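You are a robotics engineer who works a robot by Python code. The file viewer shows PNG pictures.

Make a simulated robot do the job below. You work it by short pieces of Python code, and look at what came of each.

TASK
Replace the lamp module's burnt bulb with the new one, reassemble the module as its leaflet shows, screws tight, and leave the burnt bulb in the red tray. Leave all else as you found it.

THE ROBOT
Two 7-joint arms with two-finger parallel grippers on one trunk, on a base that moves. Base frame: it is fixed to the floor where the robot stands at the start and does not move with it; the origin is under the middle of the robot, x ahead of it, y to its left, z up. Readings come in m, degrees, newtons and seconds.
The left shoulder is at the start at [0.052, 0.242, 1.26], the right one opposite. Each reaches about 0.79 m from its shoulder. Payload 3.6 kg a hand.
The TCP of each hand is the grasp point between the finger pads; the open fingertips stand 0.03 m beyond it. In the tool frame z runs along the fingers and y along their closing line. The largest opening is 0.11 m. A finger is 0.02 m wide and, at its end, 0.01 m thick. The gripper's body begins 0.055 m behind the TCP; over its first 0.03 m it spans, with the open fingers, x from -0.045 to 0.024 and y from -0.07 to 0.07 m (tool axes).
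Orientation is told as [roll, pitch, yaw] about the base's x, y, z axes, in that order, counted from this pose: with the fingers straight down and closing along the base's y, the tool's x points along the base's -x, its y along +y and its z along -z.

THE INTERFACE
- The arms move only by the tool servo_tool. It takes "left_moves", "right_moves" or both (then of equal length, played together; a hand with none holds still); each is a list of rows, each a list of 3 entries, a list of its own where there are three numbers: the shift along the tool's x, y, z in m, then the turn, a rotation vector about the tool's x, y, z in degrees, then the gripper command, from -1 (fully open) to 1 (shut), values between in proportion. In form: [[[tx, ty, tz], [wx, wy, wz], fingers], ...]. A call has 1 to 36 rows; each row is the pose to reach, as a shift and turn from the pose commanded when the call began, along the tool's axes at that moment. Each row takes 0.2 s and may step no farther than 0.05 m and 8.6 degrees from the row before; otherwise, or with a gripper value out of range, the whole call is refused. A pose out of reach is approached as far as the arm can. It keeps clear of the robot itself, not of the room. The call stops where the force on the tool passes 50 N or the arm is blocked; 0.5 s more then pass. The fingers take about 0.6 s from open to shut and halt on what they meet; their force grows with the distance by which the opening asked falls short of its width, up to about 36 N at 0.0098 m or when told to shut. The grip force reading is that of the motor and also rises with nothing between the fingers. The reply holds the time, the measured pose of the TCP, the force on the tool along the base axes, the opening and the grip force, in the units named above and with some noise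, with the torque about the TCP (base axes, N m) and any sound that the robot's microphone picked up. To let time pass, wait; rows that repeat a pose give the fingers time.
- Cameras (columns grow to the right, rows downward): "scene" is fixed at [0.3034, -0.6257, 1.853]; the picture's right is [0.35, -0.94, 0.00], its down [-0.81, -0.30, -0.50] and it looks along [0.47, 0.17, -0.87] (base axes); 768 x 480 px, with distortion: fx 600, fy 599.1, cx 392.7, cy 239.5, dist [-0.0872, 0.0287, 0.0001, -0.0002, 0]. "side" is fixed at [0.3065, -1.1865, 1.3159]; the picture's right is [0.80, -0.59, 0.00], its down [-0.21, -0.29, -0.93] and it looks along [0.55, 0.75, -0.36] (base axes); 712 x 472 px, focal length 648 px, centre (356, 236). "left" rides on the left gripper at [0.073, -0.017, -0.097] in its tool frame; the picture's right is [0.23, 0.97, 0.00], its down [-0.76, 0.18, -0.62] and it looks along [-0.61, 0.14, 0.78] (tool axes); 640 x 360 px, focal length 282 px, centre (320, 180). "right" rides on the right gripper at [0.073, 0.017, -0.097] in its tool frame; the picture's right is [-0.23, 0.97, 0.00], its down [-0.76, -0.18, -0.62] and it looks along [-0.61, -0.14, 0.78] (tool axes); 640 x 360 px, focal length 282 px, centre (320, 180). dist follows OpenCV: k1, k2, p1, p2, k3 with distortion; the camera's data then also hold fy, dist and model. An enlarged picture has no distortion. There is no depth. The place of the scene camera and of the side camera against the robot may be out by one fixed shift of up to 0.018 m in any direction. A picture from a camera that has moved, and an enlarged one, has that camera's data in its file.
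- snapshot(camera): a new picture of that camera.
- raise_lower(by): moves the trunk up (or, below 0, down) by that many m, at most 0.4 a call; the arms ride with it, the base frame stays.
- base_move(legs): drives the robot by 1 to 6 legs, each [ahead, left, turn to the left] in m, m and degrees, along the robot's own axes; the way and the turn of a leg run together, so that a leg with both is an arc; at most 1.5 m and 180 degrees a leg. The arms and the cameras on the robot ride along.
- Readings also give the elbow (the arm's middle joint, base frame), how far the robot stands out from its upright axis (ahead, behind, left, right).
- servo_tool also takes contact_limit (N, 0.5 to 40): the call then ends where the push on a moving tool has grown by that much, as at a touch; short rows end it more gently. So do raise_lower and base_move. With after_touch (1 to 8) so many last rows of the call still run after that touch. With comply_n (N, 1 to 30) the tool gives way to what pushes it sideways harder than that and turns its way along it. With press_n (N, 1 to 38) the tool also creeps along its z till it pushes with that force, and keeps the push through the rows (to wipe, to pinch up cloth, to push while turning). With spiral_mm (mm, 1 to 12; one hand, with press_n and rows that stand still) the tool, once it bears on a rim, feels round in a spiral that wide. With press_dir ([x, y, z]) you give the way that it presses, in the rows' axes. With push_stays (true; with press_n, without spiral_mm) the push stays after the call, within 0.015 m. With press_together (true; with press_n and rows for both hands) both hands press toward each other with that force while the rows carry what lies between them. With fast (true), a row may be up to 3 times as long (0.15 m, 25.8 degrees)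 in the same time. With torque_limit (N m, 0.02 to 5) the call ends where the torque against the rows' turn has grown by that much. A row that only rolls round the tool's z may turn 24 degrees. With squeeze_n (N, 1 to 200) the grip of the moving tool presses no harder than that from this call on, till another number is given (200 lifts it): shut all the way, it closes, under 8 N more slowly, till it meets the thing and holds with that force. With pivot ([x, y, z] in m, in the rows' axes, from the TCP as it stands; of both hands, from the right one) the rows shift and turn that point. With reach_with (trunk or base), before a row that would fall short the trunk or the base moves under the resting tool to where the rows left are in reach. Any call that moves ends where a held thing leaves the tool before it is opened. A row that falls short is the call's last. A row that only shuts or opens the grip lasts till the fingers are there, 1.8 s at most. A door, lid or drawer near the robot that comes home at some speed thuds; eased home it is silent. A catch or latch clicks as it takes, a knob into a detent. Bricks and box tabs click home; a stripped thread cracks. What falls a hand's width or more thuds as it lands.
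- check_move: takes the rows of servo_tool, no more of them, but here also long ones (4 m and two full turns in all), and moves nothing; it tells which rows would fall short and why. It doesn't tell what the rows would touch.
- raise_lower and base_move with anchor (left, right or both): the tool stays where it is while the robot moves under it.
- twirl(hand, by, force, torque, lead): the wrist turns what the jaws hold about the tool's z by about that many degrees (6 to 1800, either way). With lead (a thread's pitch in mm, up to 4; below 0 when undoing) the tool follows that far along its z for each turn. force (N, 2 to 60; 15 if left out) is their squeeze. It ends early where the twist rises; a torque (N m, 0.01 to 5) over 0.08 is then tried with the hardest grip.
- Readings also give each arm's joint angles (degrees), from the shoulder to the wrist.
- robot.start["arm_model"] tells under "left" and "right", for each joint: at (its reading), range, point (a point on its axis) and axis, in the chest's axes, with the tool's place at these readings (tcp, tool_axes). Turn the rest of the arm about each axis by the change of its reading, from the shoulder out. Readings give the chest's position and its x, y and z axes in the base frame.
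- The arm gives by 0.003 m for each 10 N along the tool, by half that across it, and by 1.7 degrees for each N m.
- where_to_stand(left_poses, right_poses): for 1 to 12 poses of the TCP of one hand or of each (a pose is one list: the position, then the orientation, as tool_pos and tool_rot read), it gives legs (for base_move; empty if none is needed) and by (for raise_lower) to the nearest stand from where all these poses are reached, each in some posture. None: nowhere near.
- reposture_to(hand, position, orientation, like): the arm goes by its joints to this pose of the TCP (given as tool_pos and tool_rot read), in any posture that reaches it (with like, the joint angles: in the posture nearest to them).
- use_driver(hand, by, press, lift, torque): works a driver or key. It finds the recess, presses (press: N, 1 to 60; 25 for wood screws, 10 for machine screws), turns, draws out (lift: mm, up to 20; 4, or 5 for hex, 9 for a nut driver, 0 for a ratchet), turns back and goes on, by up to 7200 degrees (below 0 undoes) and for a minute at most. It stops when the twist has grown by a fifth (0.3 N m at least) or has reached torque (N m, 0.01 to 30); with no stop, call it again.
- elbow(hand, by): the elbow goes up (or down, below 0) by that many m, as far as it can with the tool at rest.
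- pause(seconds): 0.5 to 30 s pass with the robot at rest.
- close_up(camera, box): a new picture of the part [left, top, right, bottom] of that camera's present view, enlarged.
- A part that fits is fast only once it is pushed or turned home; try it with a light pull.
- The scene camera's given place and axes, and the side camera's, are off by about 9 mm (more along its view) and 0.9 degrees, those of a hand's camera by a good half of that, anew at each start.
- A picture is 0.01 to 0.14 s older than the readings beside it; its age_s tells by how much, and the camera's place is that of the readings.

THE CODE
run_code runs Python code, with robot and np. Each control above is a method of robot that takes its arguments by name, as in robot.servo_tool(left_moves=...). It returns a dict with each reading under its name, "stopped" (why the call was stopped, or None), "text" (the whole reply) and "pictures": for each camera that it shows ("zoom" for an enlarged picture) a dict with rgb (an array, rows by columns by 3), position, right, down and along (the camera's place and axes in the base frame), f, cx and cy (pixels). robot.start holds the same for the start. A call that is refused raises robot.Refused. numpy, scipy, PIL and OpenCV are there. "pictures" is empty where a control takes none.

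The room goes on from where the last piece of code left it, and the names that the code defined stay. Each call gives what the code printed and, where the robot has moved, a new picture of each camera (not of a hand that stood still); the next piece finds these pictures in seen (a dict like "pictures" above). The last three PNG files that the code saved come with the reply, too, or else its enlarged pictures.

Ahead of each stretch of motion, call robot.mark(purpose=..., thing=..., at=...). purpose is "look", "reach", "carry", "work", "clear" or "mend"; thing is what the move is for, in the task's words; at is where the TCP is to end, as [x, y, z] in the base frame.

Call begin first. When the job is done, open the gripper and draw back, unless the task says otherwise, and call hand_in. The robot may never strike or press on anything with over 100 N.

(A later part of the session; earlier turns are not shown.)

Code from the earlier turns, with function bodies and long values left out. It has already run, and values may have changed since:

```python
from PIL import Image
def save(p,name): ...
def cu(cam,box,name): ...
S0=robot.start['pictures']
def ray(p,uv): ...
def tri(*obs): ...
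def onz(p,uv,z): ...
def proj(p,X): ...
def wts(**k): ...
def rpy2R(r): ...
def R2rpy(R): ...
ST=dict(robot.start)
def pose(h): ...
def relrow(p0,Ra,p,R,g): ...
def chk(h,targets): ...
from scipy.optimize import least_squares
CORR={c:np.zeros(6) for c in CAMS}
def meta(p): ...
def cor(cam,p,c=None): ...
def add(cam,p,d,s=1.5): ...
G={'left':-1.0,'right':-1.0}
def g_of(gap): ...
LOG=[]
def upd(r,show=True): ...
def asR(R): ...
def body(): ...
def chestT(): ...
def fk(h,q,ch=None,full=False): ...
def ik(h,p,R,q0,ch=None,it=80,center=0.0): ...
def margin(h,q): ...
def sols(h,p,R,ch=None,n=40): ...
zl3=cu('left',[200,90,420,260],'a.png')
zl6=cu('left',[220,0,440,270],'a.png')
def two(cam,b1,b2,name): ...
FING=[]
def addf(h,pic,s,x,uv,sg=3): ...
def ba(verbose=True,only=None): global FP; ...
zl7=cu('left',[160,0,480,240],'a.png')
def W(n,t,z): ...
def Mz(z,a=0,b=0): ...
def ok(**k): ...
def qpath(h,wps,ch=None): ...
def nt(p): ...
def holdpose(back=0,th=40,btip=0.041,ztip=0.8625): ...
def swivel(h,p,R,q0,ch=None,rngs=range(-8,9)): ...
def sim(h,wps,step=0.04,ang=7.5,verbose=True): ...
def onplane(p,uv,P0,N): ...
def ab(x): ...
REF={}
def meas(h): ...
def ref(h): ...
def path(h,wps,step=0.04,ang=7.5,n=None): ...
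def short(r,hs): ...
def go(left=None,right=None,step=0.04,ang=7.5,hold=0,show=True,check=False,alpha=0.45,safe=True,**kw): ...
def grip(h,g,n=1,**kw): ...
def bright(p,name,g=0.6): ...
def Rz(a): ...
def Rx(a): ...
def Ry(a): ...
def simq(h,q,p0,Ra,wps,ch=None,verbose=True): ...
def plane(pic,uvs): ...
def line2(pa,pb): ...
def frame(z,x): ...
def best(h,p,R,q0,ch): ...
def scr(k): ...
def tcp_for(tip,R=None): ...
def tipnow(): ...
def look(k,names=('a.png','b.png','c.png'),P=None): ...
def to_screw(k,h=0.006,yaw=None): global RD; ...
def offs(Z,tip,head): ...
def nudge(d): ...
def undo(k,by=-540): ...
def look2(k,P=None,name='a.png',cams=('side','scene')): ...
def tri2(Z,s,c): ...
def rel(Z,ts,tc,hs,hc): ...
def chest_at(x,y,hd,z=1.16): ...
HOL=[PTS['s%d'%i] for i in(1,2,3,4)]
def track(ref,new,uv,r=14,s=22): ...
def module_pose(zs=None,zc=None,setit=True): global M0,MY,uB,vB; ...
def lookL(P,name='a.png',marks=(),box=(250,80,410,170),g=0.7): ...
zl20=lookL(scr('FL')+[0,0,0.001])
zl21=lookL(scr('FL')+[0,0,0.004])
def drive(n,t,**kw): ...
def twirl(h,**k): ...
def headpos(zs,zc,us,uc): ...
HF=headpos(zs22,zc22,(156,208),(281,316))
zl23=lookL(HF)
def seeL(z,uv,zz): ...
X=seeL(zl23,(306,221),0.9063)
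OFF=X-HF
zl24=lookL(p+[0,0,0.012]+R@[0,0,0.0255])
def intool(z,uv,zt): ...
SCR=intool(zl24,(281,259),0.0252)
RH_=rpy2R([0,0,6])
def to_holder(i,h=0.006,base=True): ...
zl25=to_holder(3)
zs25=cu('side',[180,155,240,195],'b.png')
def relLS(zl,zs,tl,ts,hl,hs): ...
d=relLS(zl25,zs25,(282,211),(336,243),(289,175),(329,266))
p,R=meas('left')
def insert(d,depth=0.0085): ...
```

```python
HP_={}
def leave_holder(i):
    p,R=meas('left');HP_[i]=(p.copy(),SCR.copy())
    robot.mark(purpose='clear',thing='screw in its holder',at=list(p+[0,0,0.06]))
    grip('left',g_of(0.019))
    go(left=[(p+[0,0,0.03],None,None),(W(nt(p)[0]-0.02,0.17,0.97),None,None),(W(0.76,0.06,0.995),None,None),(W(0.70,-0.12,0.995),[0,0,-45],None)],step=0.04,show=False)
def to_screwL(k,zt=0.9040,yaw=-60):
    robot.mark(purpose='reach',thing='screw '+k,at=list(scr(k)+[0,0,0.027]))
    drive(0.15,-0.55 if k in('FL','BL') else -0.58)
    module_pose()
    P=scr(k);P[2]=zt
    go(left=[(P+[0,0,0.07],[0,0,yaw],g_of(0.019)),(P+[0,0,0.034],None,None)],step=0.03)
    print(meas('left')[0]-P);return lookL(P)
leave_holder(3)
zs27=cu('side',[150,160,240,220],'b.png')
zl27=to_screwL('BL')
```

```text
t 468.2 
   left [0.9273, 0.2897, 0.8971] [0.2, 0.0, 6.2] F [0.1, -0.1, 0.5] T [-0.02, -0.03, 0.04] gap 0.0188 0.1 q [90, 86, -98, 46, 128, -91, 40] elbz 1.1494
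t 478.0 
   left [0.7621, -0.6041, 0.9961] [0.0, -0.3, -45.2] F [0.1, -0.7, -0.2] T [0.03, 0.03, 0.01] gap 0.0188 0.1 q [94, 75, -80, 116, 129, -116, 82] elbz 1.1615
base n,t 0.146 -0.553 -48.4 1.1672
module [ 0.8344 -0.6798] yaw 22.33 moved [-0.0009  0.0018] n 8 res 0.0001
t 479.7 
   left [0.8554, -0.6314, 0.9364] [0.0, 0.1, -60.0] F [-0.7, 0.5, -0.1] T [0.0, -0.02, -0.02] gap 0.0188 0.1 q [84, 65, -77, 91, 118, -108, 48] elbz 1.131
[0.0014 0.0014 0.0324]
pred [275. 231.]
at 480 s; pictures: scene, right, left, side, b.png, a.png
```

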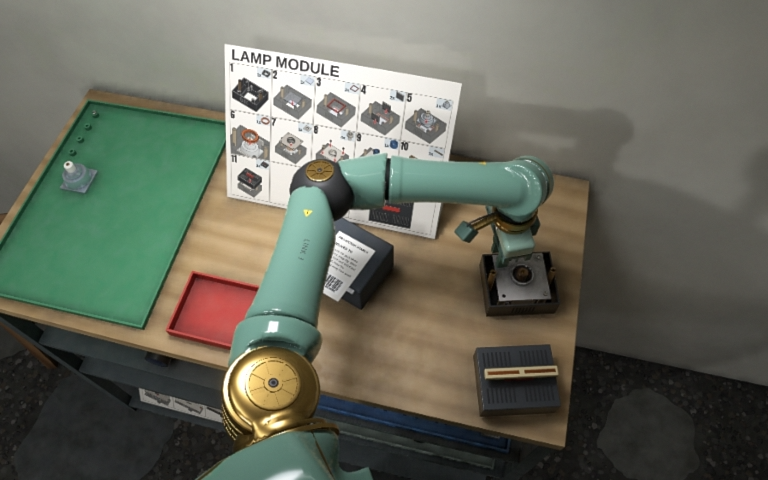

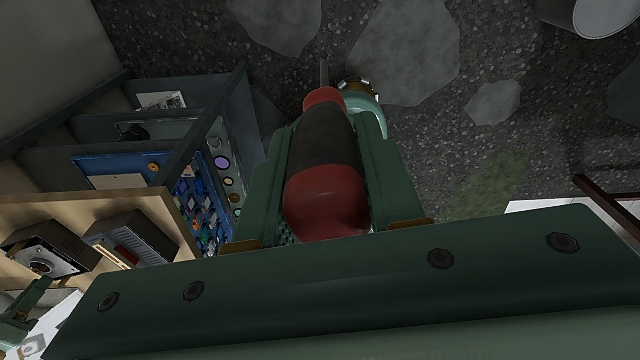

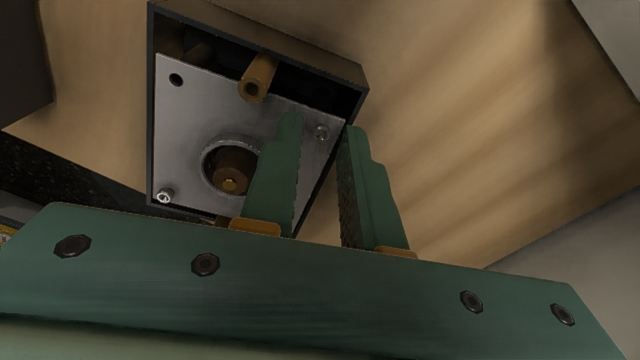

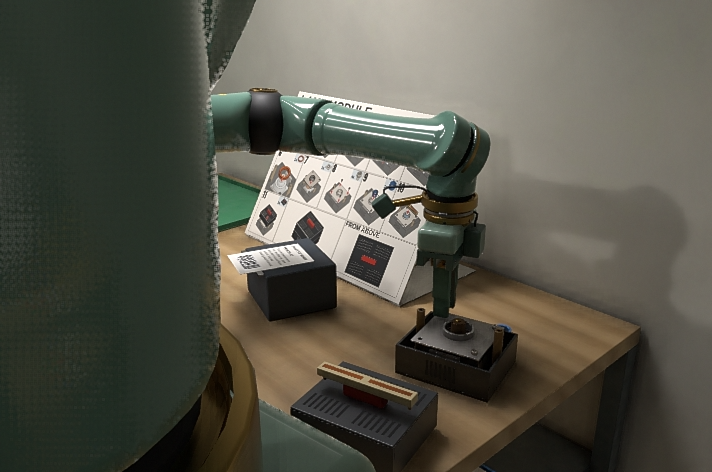

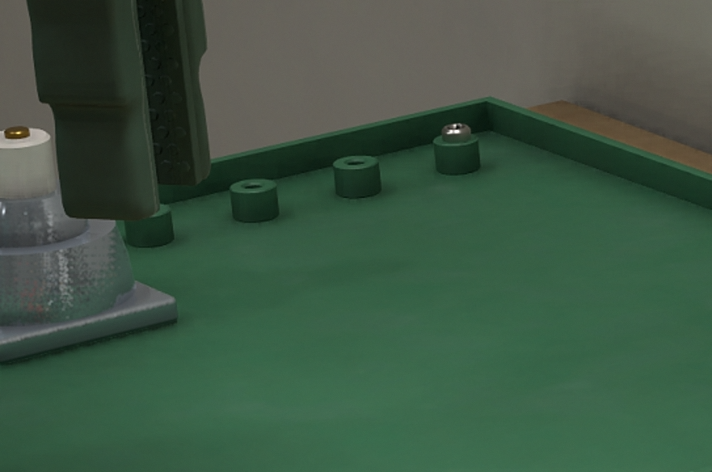

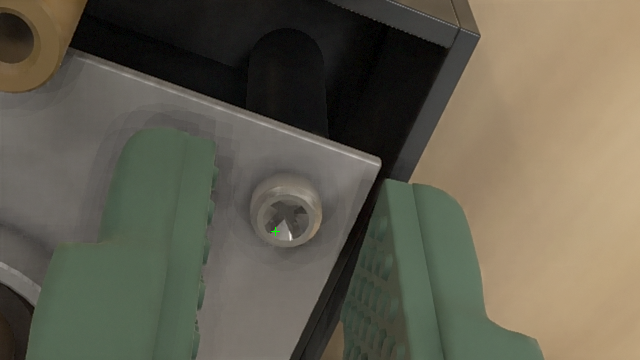

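```python
r=robot.close_up(camera='left',box=[250,80,410,170]);print([k for k in r if k!='pictures'],r['text'][:400])
z=r['pictures']['zoom'];print(z['position'],zl27['position'],ST['left_tool_pos'])
def camR(z): return np.stack([z['right'],z['down'],z['along']],1)
p,R=meas('left');print(R.T@(z['position']-p),R.T@camR(z))
p=np.array(robot.start['left_tool_pos']);R=rpy2R(robot.start['left_tool_rot']);print(R.T@(S0['left']['position']-p),R.T@camR(S0['left']))
p=np.array(robot.start['right_tool_pos']);R=rpy2R(robot.start['right_tool_rot']);print(R.T@(S0['right']['position']-p),R.T@camR(S0['right']))
for nm,zz,P in(('zl3',zl3,LOG[1]),('zl7',zl7,LOG[4]),('zl6',zl6,LOG[3])):
    p=np.array(P['left_tool_pos']);R=rpy2R(P['left_tool_rot']);print(nm,R.T@(zz['position']-p),(R.T@camR(zz))[:,2])
```

```text
['stopped', 'text', '4.00 times; it has an f, cx and cy of its own'] 4.00 times; it has an f, cx and cy of its own
[ 0.803  -0.5766  1.0341] [ 0.803  -0.5766  1.0341] [0.8554, -0.6314, 0.9364]
[ 0.0738 -0.018  -0.0976] [[ 0.2259 -0.7618 -0.6071]
 [ 0.9742  0.1774  0.1398]
 [ 0.0012 -0.6229  0.7822]]
[ 0.0736 -0.0162 -0.0974] [[ 0.2276 -0.763  -0.6051]
 [ 0.9738  0.1775  0.1423]
 [-0.0012 -0.6216  0.7834]]
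[ 0.072   0.0171 -0.0975] [[-0.2267 -0.7599 -0.6092]
 [ 0.9739 -0.1784 -0.1398]
 [-0.0024 -0.625   0.7806]]
zl3 [ 0.0722 -0.0182 -0.0979] [-0.6087  0.1403  0.7809]
zl7 [ 0.0728 -0.0179 -0.0971] [-0.6049  0.1394  0.7841]
zl6 [ 0.0728 -0.0173 -0.0983] [-0.6056  0.1434  0.7828]
at 480 s; pictures: 283_zoom.png
```

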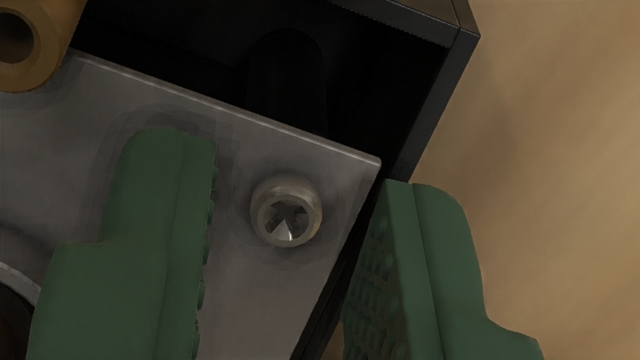

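```python
def mount(h):
    s=1 if h=='left' else -1
    Rm=np.array([[0.227*s,-0.7615,-0.607],[0.9739,0.1776*s,0.1415*s],[0,-0.6233,0.782]]);u,_,vt=np.linalg.svd(Rm)
    return np.array([0.0728,-0.0171*s,-0.0975]),u@vt
def toolcam(h,z,c=None):
    m,Rm=mount(h);q={'position':m,'right':Rm[:,0],'down':Rm[:,1],'along':Rm[:,2],'f':z['f'],'cx':z['cx'],'cy':z['cy']}
    return q if c=='raw' else cor(h,q,TC[h])
TC={h:CORR[h].copy() for h in('left','right')}
for h in TC:
    F=[f for f in FING if f[0]==h]
    def res(c):
        r=[(proj(cor(h,toolcam(h,m,'raw'),c),np.array([xx*0.0098,s*(g/2+0.001),0.03]))-uv)/3 for _,m,p,R,g,s,xx,uv,sg in F]
        if h=='left':
            for zz,uv,zt in((zl24,(281,259),0.0252),(zl21,(281,238),0.0272)):
                q=cor(h,toolcam(h,zz,'raw'),c);r.append([onplane(q,uv,np.array([0,0,zt]),np.array([0,0,1.]))[1]/0.0002])
        r.append((c[3:]-CORR[h][3:])/0.002);r.append((c[:3]-CORR[h][:3])/0.0015);return np.concatenate(r)
    s=least_squares(res,TC[h],x_scale=0.001);TC[h]=s.x;print(h,(s.x[:3]*1000).round(1),np.degrees(s.x[3:]).round(2),s.fun.round(1))
def intool(z,uv,zt,h='left'): return onplane(toolcam(h,z),uv,np.array([0,0,zt]),np.array([0,0,1.]))
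def seeT(z,uv,zw,h='left'):
    p,R=meas(h);X=intool(z,uv,(p[2]-zw),h);print('in tool',X);return p+R@X
print(intool(zl24,(281,259),0.0252),intool(zl21,(281,238),0.0272),intool(zl20,(281,208),0.9393-0.904),intool(zl23,(306,221),0.0333))
X=seeT(zl27,(287,219),0.9038);print(X-scr('BL'))
```

```text
left [1.1 1.  5.9] [ 0.33 -0.44 -0.44] [-0.   0.  -0.1 -0.1  0.1  0.1  1.  -1.1 -0.   0.  -0.   0.1  0.1 -0. ]
right [-3.3  1.3  2.3] [ 0.21 -0.02 -0.09] [-0.6  0.3  0.7 -0.4 -0.2 -0.7  0.   0.7  0.  -0.  -0.1 -0.5 -0.1  0. ]
[-0.0013  0.0002  0.0252] [ 0.0004 -0.0002  0.0272] [ 0.0001 -0.0002  0.0353] [0.0001 0.0031 0.0333]
in tool [0.0002 0.0006 0.0326]
[0.0018 0.0019 0.0008]
at 480 s; pictures: none, as the robot has not moved
```

```python
def spin_out(k,X):
    p,R=meas('left');REF['left']=(p,R)
    go(left=[([X[0],X[1],0.934],None,g_of(0.018)),([X[0],X[1],0.9265],None,None)],step=0.002,contact_limit=2.5)
    p0=meas('left')[0];print('off',p0-X)
    robot.mark(purpose='work',thing='screw '+k+' (spin it out)',at=list(p0))
    if np.hypot(*(p0-X)[:2])<0.0022 and p0[2]<0.9315:
        twirl('left',by=-1800,lead=-0.8);print(meas('left')[0]-p0)
    return lookL(scr(k))
zl28=spin_out('BL',X)
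```

```text
t 481.5 STOP: stopped in row 6 (left hand): the force on the tool changed by as much as was asked; the commanded pose now li
   left [0.8541, -0.6326, 0.9307] [0.0, 0.1, -60.0] F [1.0, -0.5, 1.3] T [-0.06, -0.01, 0.02] gap 0.0179 0.0 q [83, 65, -77, 90, 118, -107, 47] elbz 1.1304
off [-0.0016 -0.0017  0.0269]
pred [272. 253.]
at 481 s; pictures: scene, left, side, a.png
```

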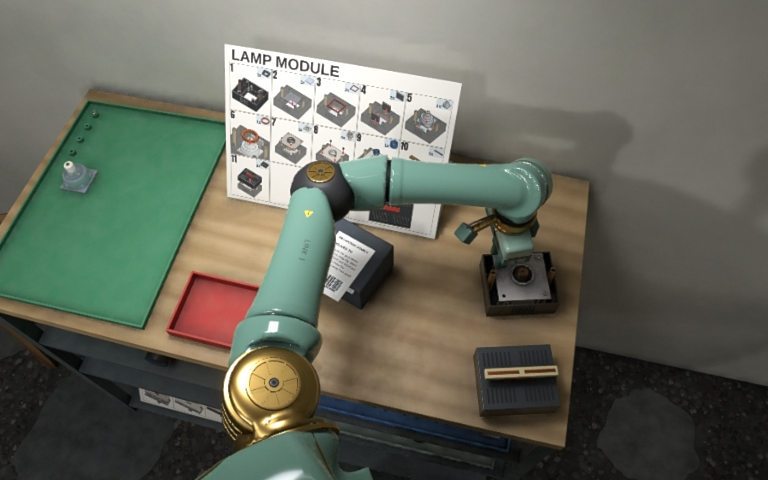

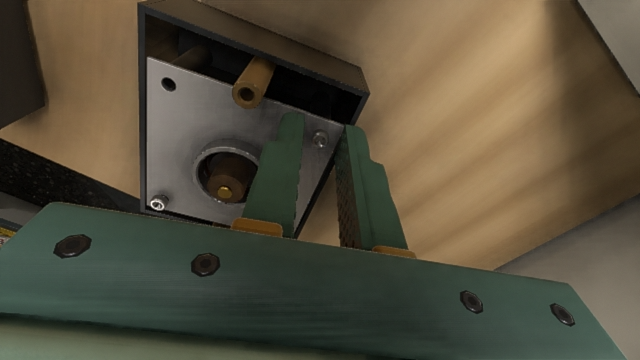

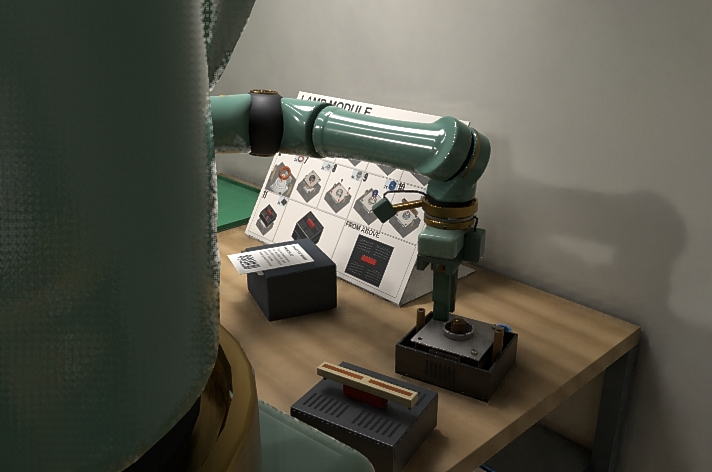

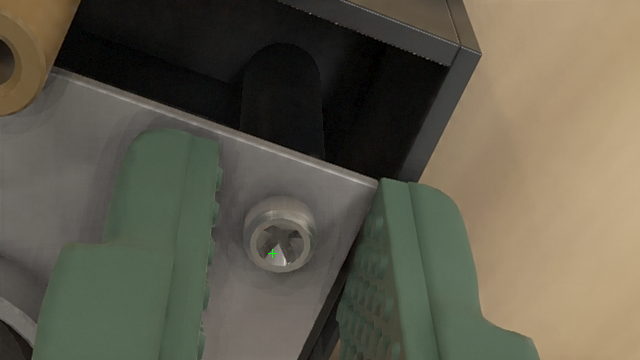

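```python
print(intool(zl28,(281,246),0.0269))
p0=meas('left')[0]
twirl('left',by=-1800,lead=-0.8);print(meas('left')[0]-p0)
zl29=lookL(scr('BL'))
```

```text
[-0.0005  0.      0.0269]
t 547.7 STOP: it has come off its thread and is still held
   left [0.8547, -0.6322, 0.9395] [0.2, -0.1, 50.7] F [-0.7, 0.9, 0.2] T [0.0, 0.02, 0.02] gap 0.0075 25.8 q [85, 65, -77, 91, 119, -109, 159] elbz 1.1331
  > fingers rolled: -1010.0
  > strokes: 7
  > stopped: it has come off its thread and is still held
[0.0006 0.0004 0.0088]
pred [282. 205.]
at 548 s; pictures: scene, left, side, a.png
```

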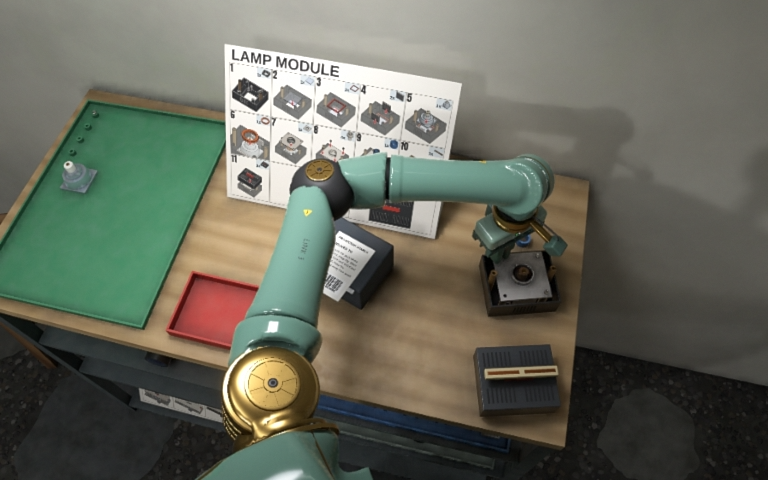

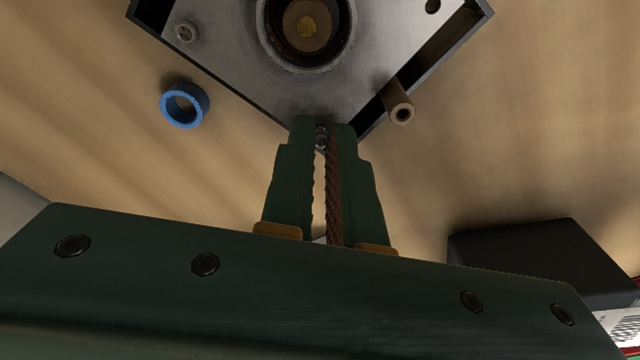

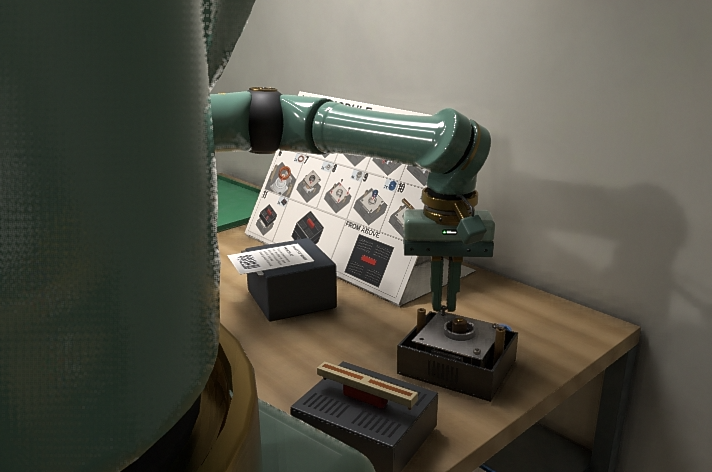

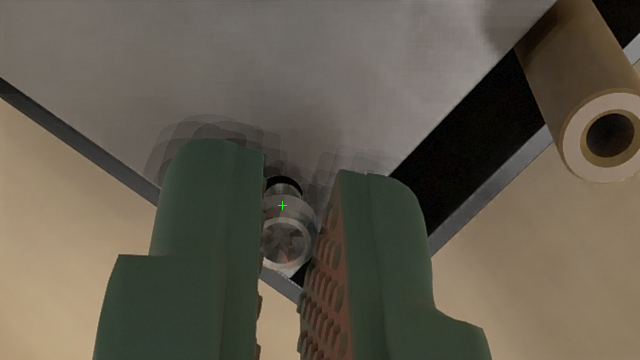

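```python
go.__defaults__=(None,None,0.04,7.5,0,True,False,0.25,True)
print(G,HOL[3]);dH_=np.array([0.9285,0.2905,HOL[3][2]])-HOL[3];HOL=[h+dH_*np.array([1,1,0]) for h in HOL]
SCR=intool(zl29,(284,241),0.0275);print(SCR)
def to_holder(i,h=0.006):
    P=HOL[i];robot.mark(purpose='carry',thing='screw to its holder',at=list(P+[0,0,0.03]))
    assert G['left']==1.0
    p,R=meas('left')
    go(left=[(p+[0,0,0.025],None,None),(W(0.70,-0.64,0.995),RH_,None)],step=0.035,show=False)
    drive(0.155,0.0 if i>1 else -0.06)
    tg=P+[0,0,h]-RH_@(SCR+[0,0,0.012])
    go(left=[(W(0.76,0.06,0.995),RH_,None),(W(nt(P)[0]-0.01,0.18,0.96),None,None),(tg+[0,0,0.015],None,None),(tg,None,None)],step=0.035)
    return looks_holder(i)
def looks_holder(i):
    zl=robot.close_up(camera='left',box=[280,100,360,145])['pictures']['zoom']
    u,v=proj(cor('side',S0['side']),HOL[i]+[0,0,0.004]);zs=robot.close_up(camera='side',box=[int(u-30),int(v-20),int(u+30),int(v+20)])['pictures']['zoom']
    im=np.zeros((472,1352,3),np.uint8);im[:360,:640]=zl['rgb'];im[:,640:]=zs['rgb'];im=(255*(im/255.)**0.65).astype(np.uint8)
    Image.fromarray(im[:360,100:1140]).save('a.png');return zl,zs
ZL,ZS=to_holder(2)
```

```text
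{'left': 1.0, 'right': 1.0} [0.9309 0.2925 0.8623]
[-0.0001  0.0003  0.0275]
t 554.0 
   left [0.7125, -0.0088, 0.996] [0.0, 0.1, 6.1] F [0.4, 0.0, 0.4] T [0.02, -0.01, 0.02] gap 0.0075 25.9 q [86, 83, -72, 119, 130, -117, 130] elbz 1.1596
base n,t 0.156 0.001 -48.3 1.1687
t 557.0 
   left [0.8936, 0.287, 0.9062] [0.0, 0.2, 6.1] F [-0.3, -0.1, -0.3] T [0.03, 0.01, 0.05] gap 0.0075 25.3 q [85, 96, -92, 64, 125, -90, 47] elbz 1.1637
at 557 s; pictures: scene, right, left, side, a.png
```

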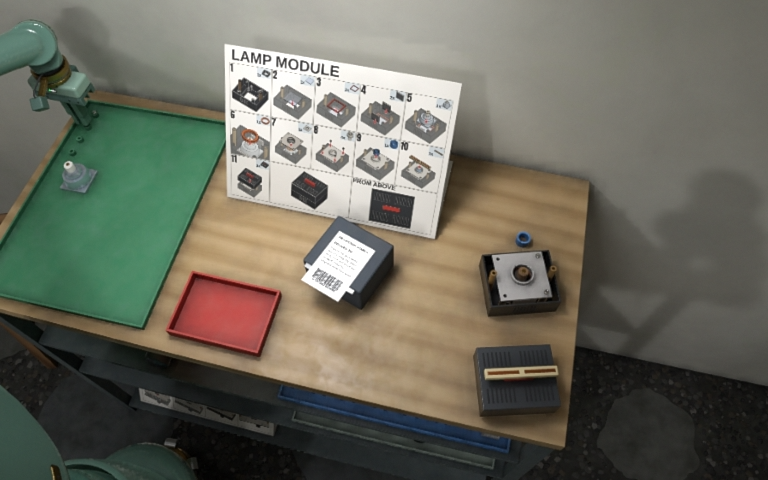

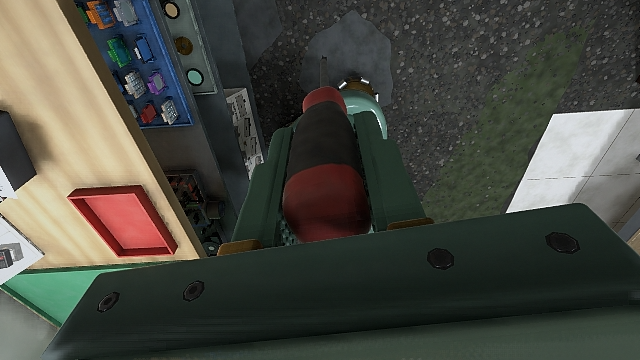

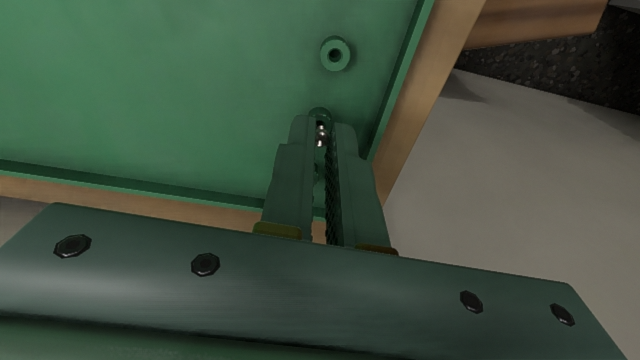

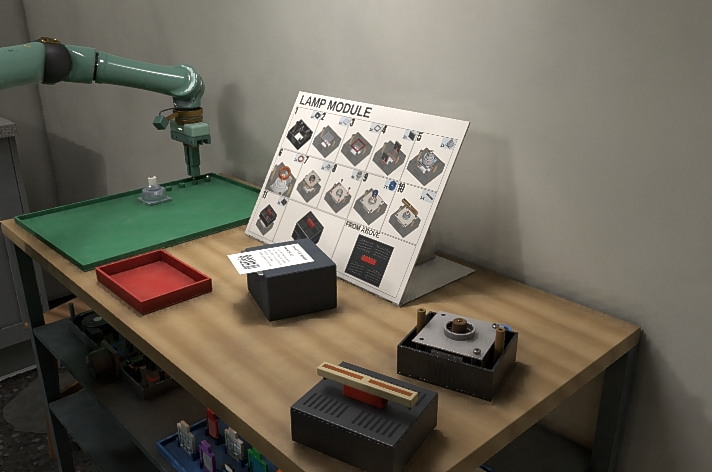

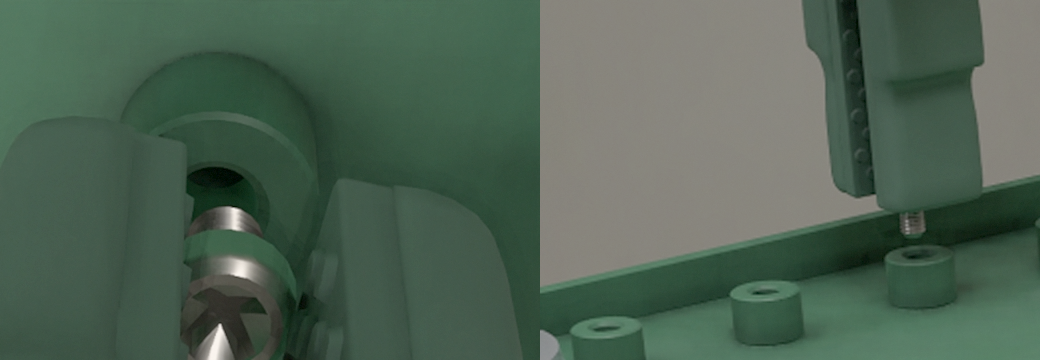

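```python
def relC(tl,ts,hl,hs):
    f=lambda a:(a[0]+100,a[1]);g=lambda a:(a[0]-540,a[1])
    return relLS(ZL,ZS,f(tl),g(ts),f(hl),g(hs))
def rel_go(h,dw,**k):
    """pure relative move, dw = list of world offsets"""
    p,R=meas(h);REF[h]=(p,R);return go(**{h:[(p+np.array(d),None,None) for d in dw]},**k)
d=relC((224,239),(913,236),(217,209),(920,254))
depth=insert(d)
if depth>0.0028:
    leave_holder(2);zs27=cu('side',[150,160,240,220],'b.png')
    zl30=to_screwL('BR')
```

```text
tip-hole [-0.0005  0.0006  0.004 ] [0.0014, 0.0014] [0.0018, 0.0018] hole [0.8945 0.2874 0.8616]
t 559.3 
   left [0.8936, 0.2839, 0.8954] [0.1, 0.1, 6.1] F [0.2, 1.1, 0.7] T [0.02, 0.01, 0.01] gap 0.0075 25.6 q [83, 95, -93, 63, 125, -87, 46] elbz 1.1638
went [ 0.     -0.0031 -0.0108] in by 0.0068
t 559.9 
   left [0.8934, 0.2852, 0.8947] [0.1, 0.1, 6.1] F [-0.1, 0.1, 0.4] T [0.01, -0.02, 0.0] gap 0.0186 0.0 q [83, 95, -93, 63, 125, -87, 46] elbz 1.1638
t 569.5 
   left [0.7683, -0.6157, 0.9952] [0.2, -0.2, -44.8] F [-0.3, 0.6, -0.1] T [0.01, -0.01, -0.01] gap 0.0186 0.1 q [89, 76, -74, 117, 130, -118, 84] elbz 1.1571
base n,t 0.153 -0.575 -48.3 1.1693
module [ 0.8361 -0.6801] yaw 24.30 moved [ 0.0017 -0.0003] n 7 res 0.0002
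t 571.3 
   left [0.8837, -0.6976, 0.938] [-0.2, 0.2, -59.9] F [-0.1, -0.2, 0.3] T [-0.01, 0.01, 0.07] gap 0.0186 0.1 q [82, 55, -69, 78, 117, -115, 47] elbz 1.1144
[0.     0.0005 0.034 ]
pred [270. 220.]
at 571 s; pictures: scene, right, left, side, b.png, a.png
```

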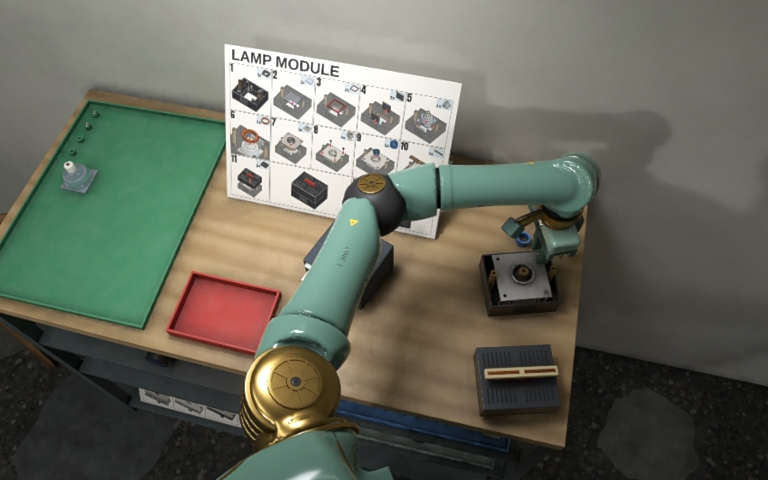

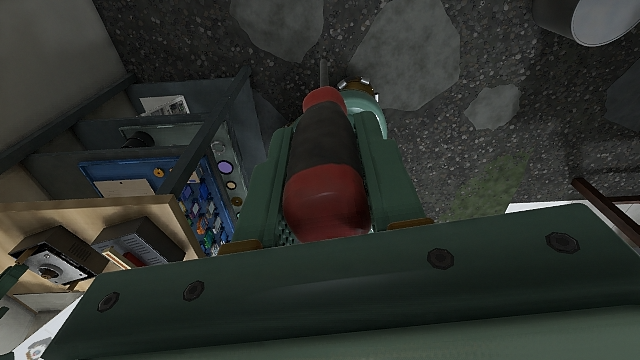

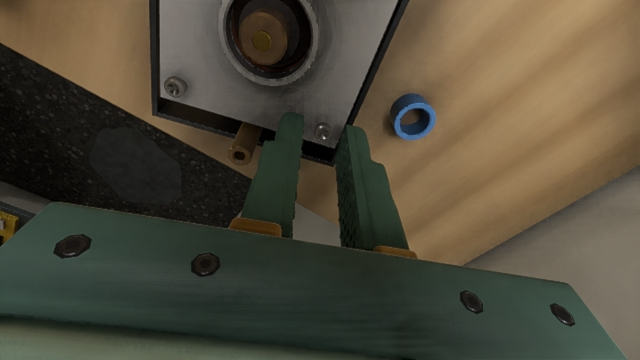

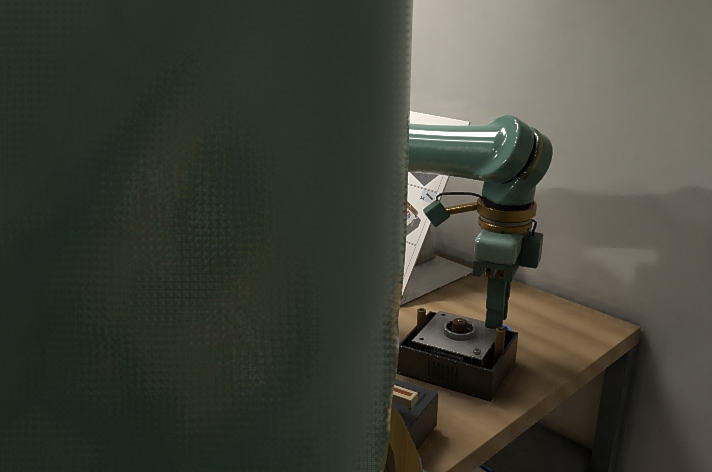

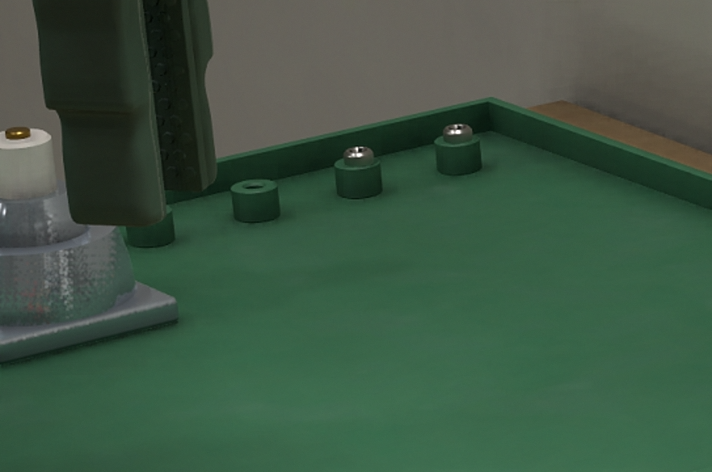

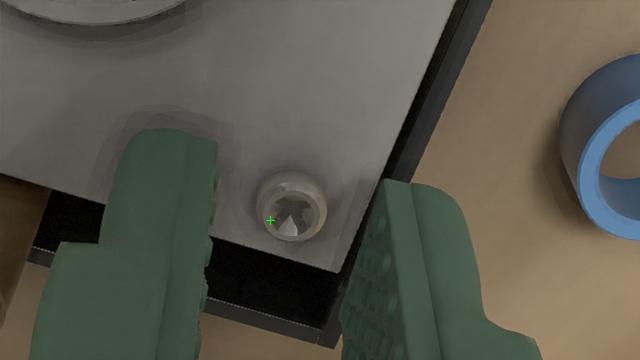

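```python
def spin_out(k,X):
    p,R=meas('left');REF['left']=(p,R)
    go(left=[([X[0],X[1],0.934],None,g_of(0.018)),([X[0],X[1],0.9265],None,None)],step=0.002,contact_limit=2.5)
    p0=meas('left')[0];print('off',p0-X)
    robot.mark(purpose='work',thing='screw '+k+' (spin it out)',at=list(p0))
    if np.hypot(*(p0-X)[:2])<0.003 and p0[2]<0.932:
        twirl('left',by=-1800,lead=-0.8);print(meas('left')[0]-p0)
    return lookL(scr(k))
X=seeT(zl30,(292,213),0.9038)
zl31=spin_out('BR',X)
```

```text
in tool [0.0003 0.0012 0.0342]
t 573.2 STOP: stopped in row 7 (left hand): the force on the tool changed by as much as was asked; the commanded pose now li
   left [0.8863, -0.6981, 0.9306] [-0.1, 0.1, -59.9] F [-0.4, 0.7, -0.7] T [-0.03, -0.01, -0.02] gap 0.0186 0.0 q [81, 54, -69, 77, 116, -113, 46] elbz 1.1122
off [ 0.0019 -0.0014  0.0268]
t 639.6 
   left [0.8845, -0.6984, 0.9344] [1.2, 0.1, 51.7] F [-0.4, 0.7, -1.4] T [0.02, 0.01, -0.01] gap 0.0152 0.1 q [88, 55, -80, 76, 119, -109, 155] elbz 1.132
  > fingers rolled: -1010.0
  > strokes: 7
[-0.0018 -0.0003  0.0038]
pred [283. 221.]
at 640 s; pictures: scene, left, side, a.png
```

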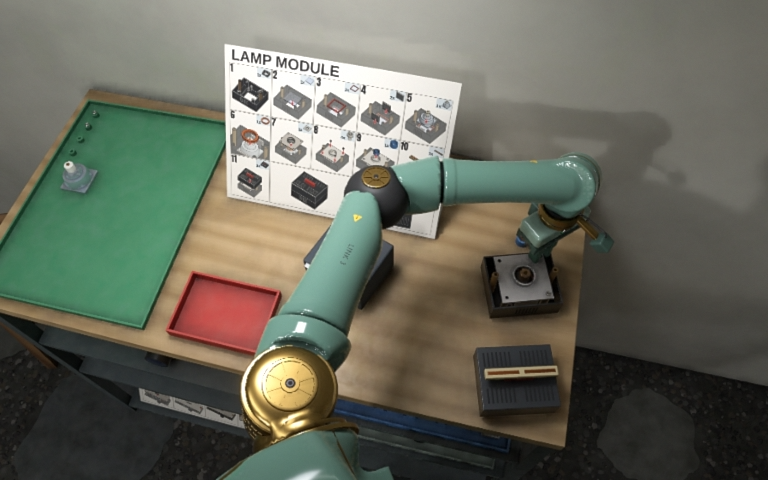

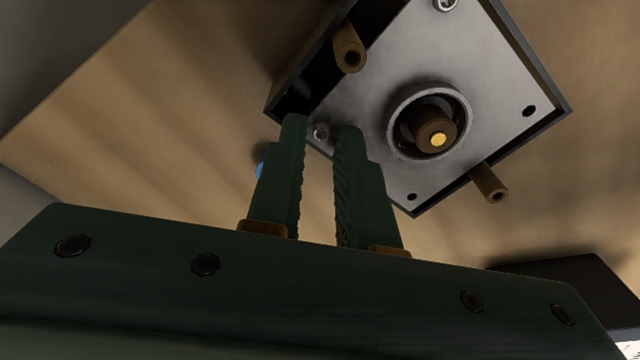

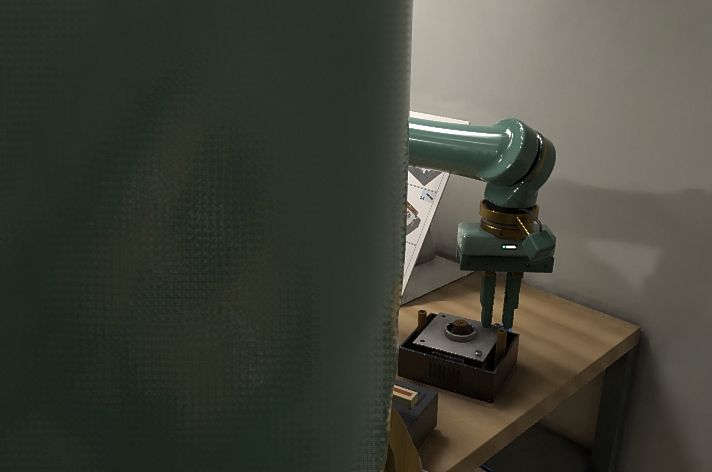

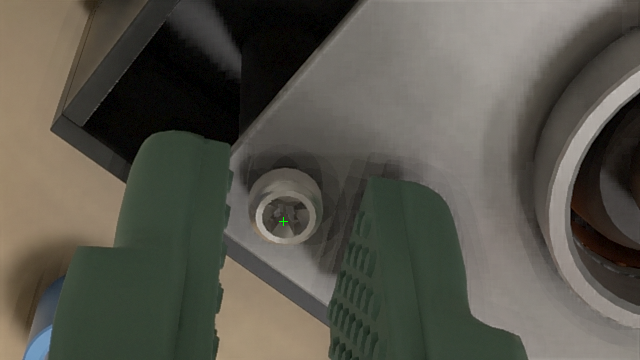

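```python
zs31=cu('side',[465,305,525,345],'a.png');zc31=cu('scene',[505,235,569,275],'b.png')
module_pose()
print(proj(cor('side',zs31),scr('BR')),proj(cor('scene',zc31),scr('BR')))
```

```text
module [ 0.8342 -0.6839] yaw 24.61 moved [-0.0019 -0.0038] n 7 res 0.0001
[377.8368 254.0627] [415.8036 262.0502]
at 640 s; pictures: a.png, b.png
```

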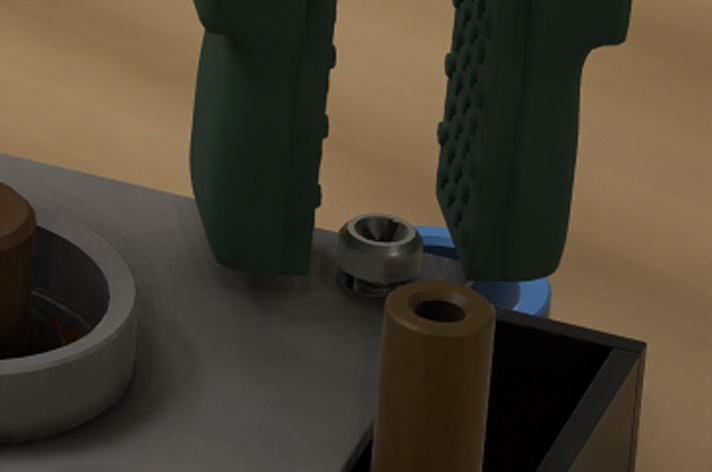

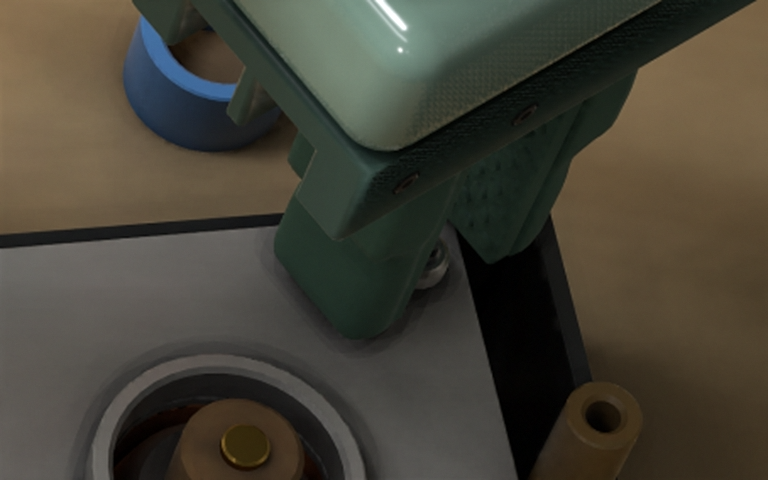

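```python
c=intool(zl31,(286,216),0.0293);print(c)
p,R=meas('left');REF['left']=(p,R);Rn=rpy2R([0.3,0,ST['left_tool_rot'][2]])
tipc=p+R@np.array([c[0],c[1],0.03])-[0,0,0.003]
go(left=[(tipc-Rn@[0,0,0.03],Rn,g_of(0.018))])
twirl('left',by=-720,lead=-0.8)
zl32=lookL(scr('BR'));zs32=cu('side',[465,305,525,345],'b.png')
```

```text
[ 0.0024 -0.0001  0.0293]
t 640.4 
   left [0.8831, -0.6996, 0.9309] [0.4, 0.2, 51.7] F [0.9, -0.4, 0.6] T [0.0, -0.01, -0.01] gap 0.0177 0.1 q [88, 55, -80, 77, 118, -108, 156] elbz 1.1315
t 655.5 STOP: it has come off its thread and is still held
   left [0.8832, -0.7, 0.937] [0.4, 0.1, 51.6] F [0.9, 0.1, -0.3] T [0.0, -0.04, 0.0] gap 0.0084 13.5 q [88, 55, -80, 77, 119, -109, 156] elbz 1.1346
  > fingers rolled: -180.0
  > strokes: 2
  > stopped: it has come off its thread and is still held
pred [274. 199.]
at 656 s; pictures: scene, left, side, a.png, b.png
```

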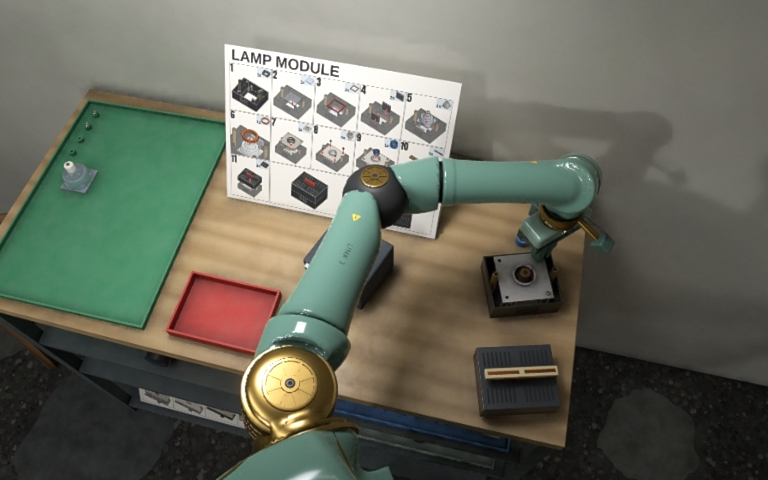

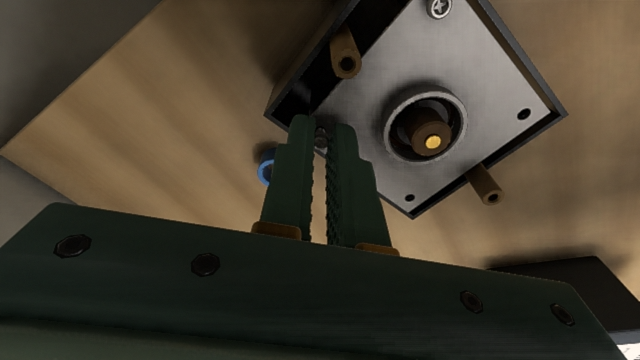

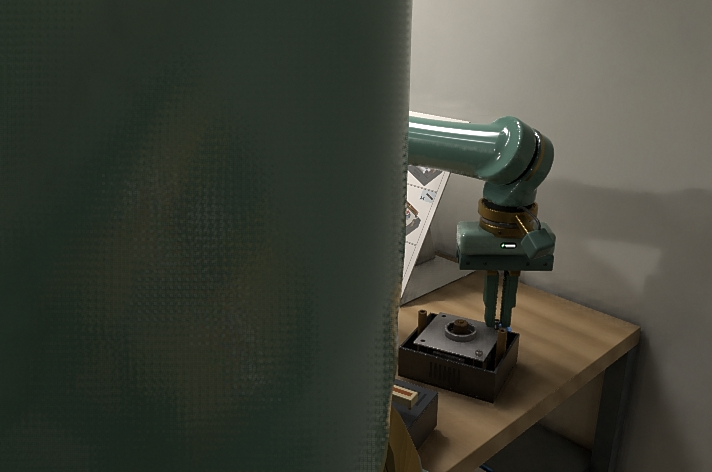

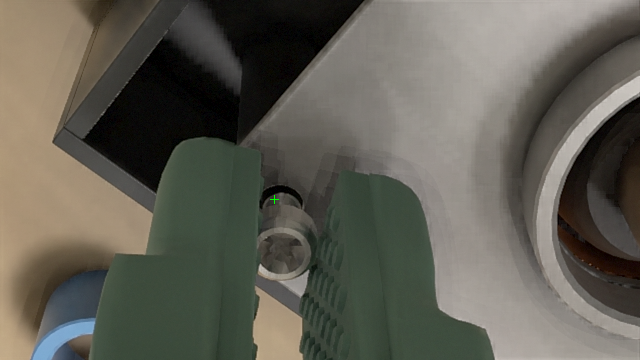

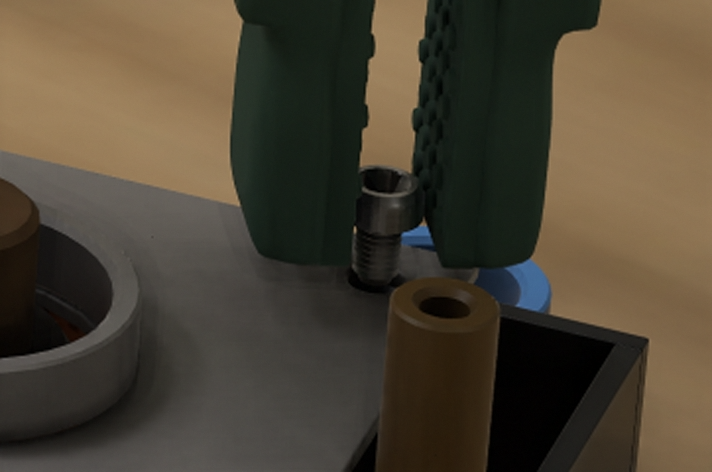

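```python
SCR=intool(zl32,(283,254),0.0252);print(SCR)
ZL,ZS=to_holder(1)
```

```text
[-0.0006  0.0003  0.0252]
t 661.2 
   left [0.7057, -0.0528, 0.9937] [0.1, 0.1, 6.1] F [0.1, 0.0, -0.6] T [0.02, 0.01, 0.0] gap 0.0083 17.4 q [88, 87, -75, 123, 130, -114, 127] elbz 1.1685
base n,t 0.149 -0.070 -48.1 1.1693
t 664.5 
   left [0.8566, 0.2827, 0.9048] [0.1, 0.1, 6.1] F [-0.6, 0.9, -0.3] T [0.02, 0.0, 0.0] gap 0.0083 17.6 q [103, 106, -107, 69, 121, -92, 44] elbz 1.1561
at 665 s; pictures: scene, right, left, side, a.png
```

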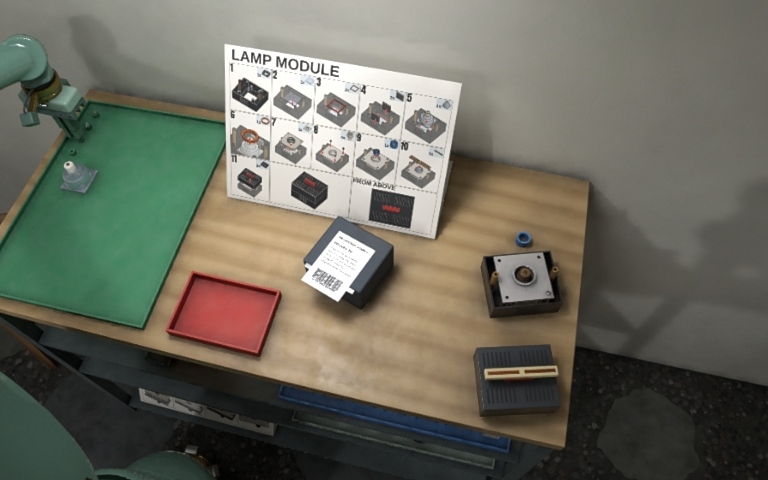

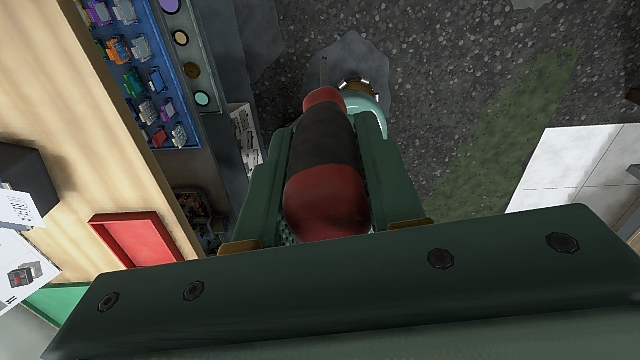

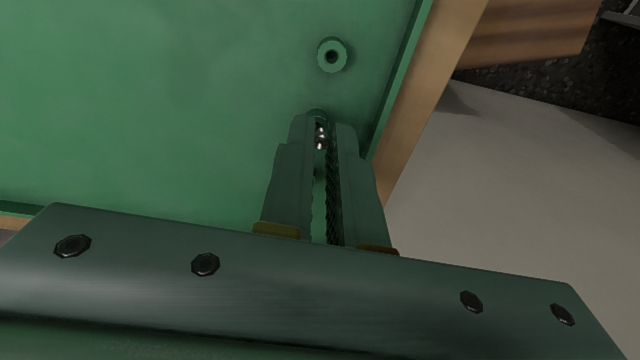

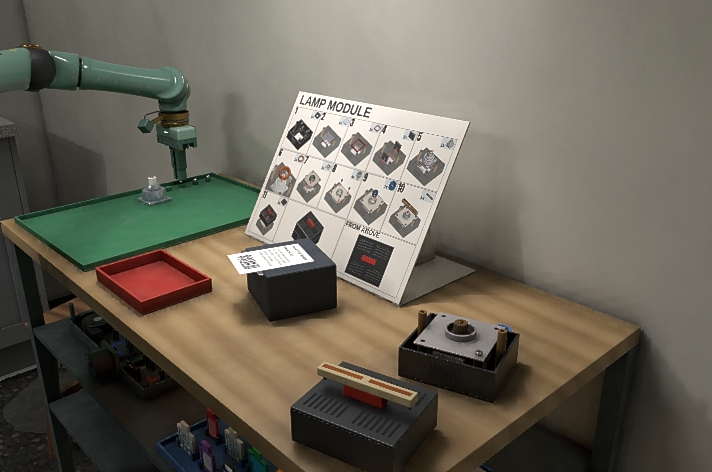

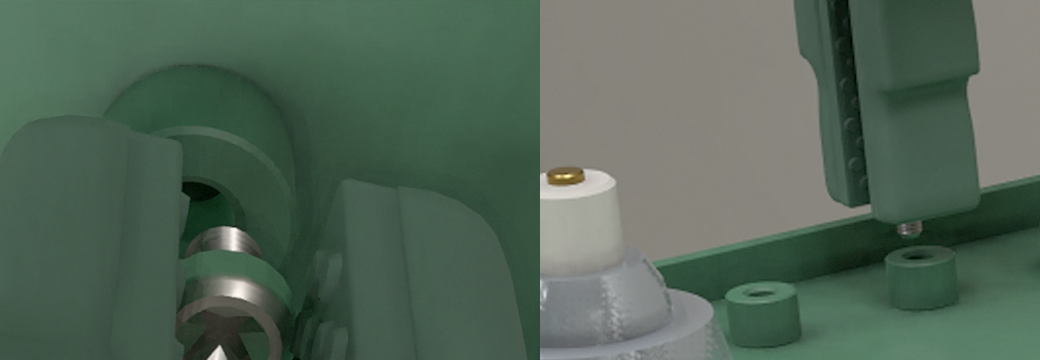

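```python
d=relC((224,259),(909,235),(191,222),(921,255))
depth=insert(d,0.006)
if depth>0.0028:
    leave_holder(1)
    zl33=to_screwL('FR',0.905)
```

```text
tip-hole [-0.0007  0.0024  0.0041] [0.0007, 0.0007] [0.0012, 0.0012] hole [0.8592 0.2814 0.862 ]
t 666.5 STOP: stopped in row 7 (left hand): the force on the tool changed by as much as was asked; the commanded pose now li
   left [0.8579, 0.2784, 0.8998] [0.2, 0.1, 6.1] F [-0.9, 1.2, 1.2] T [0.08, 0.0, 0.0] gap 0.0083 17.9 q [103, 105, -107, 68, 121, -91, 43] elbz 1.1583
went [ 0.0013 -0.0043 -0.005 ] in by 0.0009
at 666 s; pictures: scene, left, side
```

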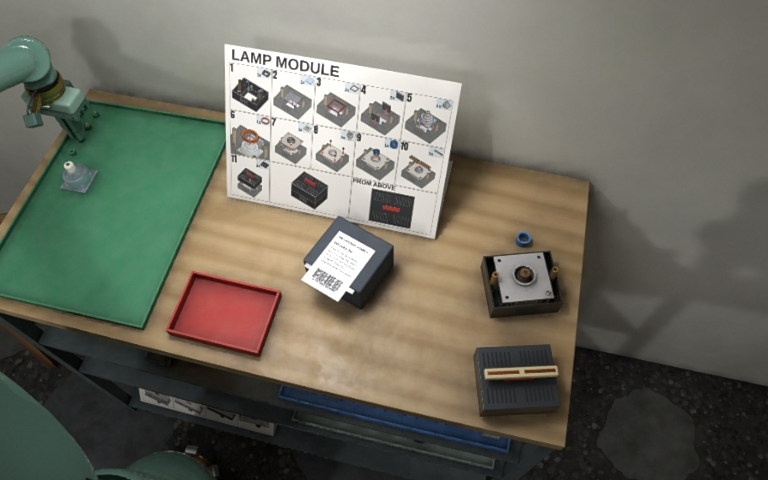

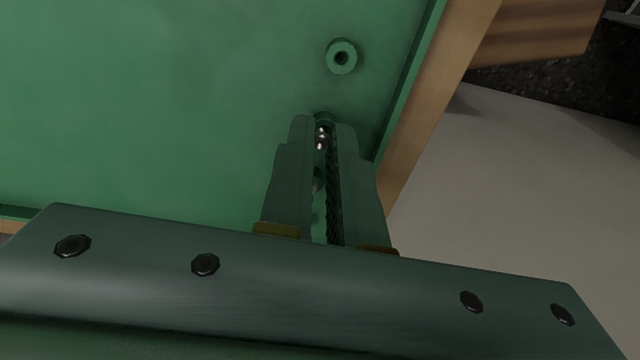

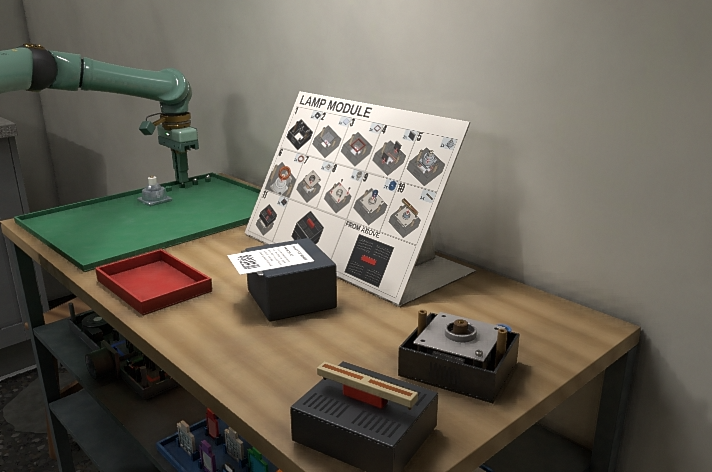

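```python
ZL,ZS=looks_holder(1)
```

```text
at 666 s; pictures: a.png
```

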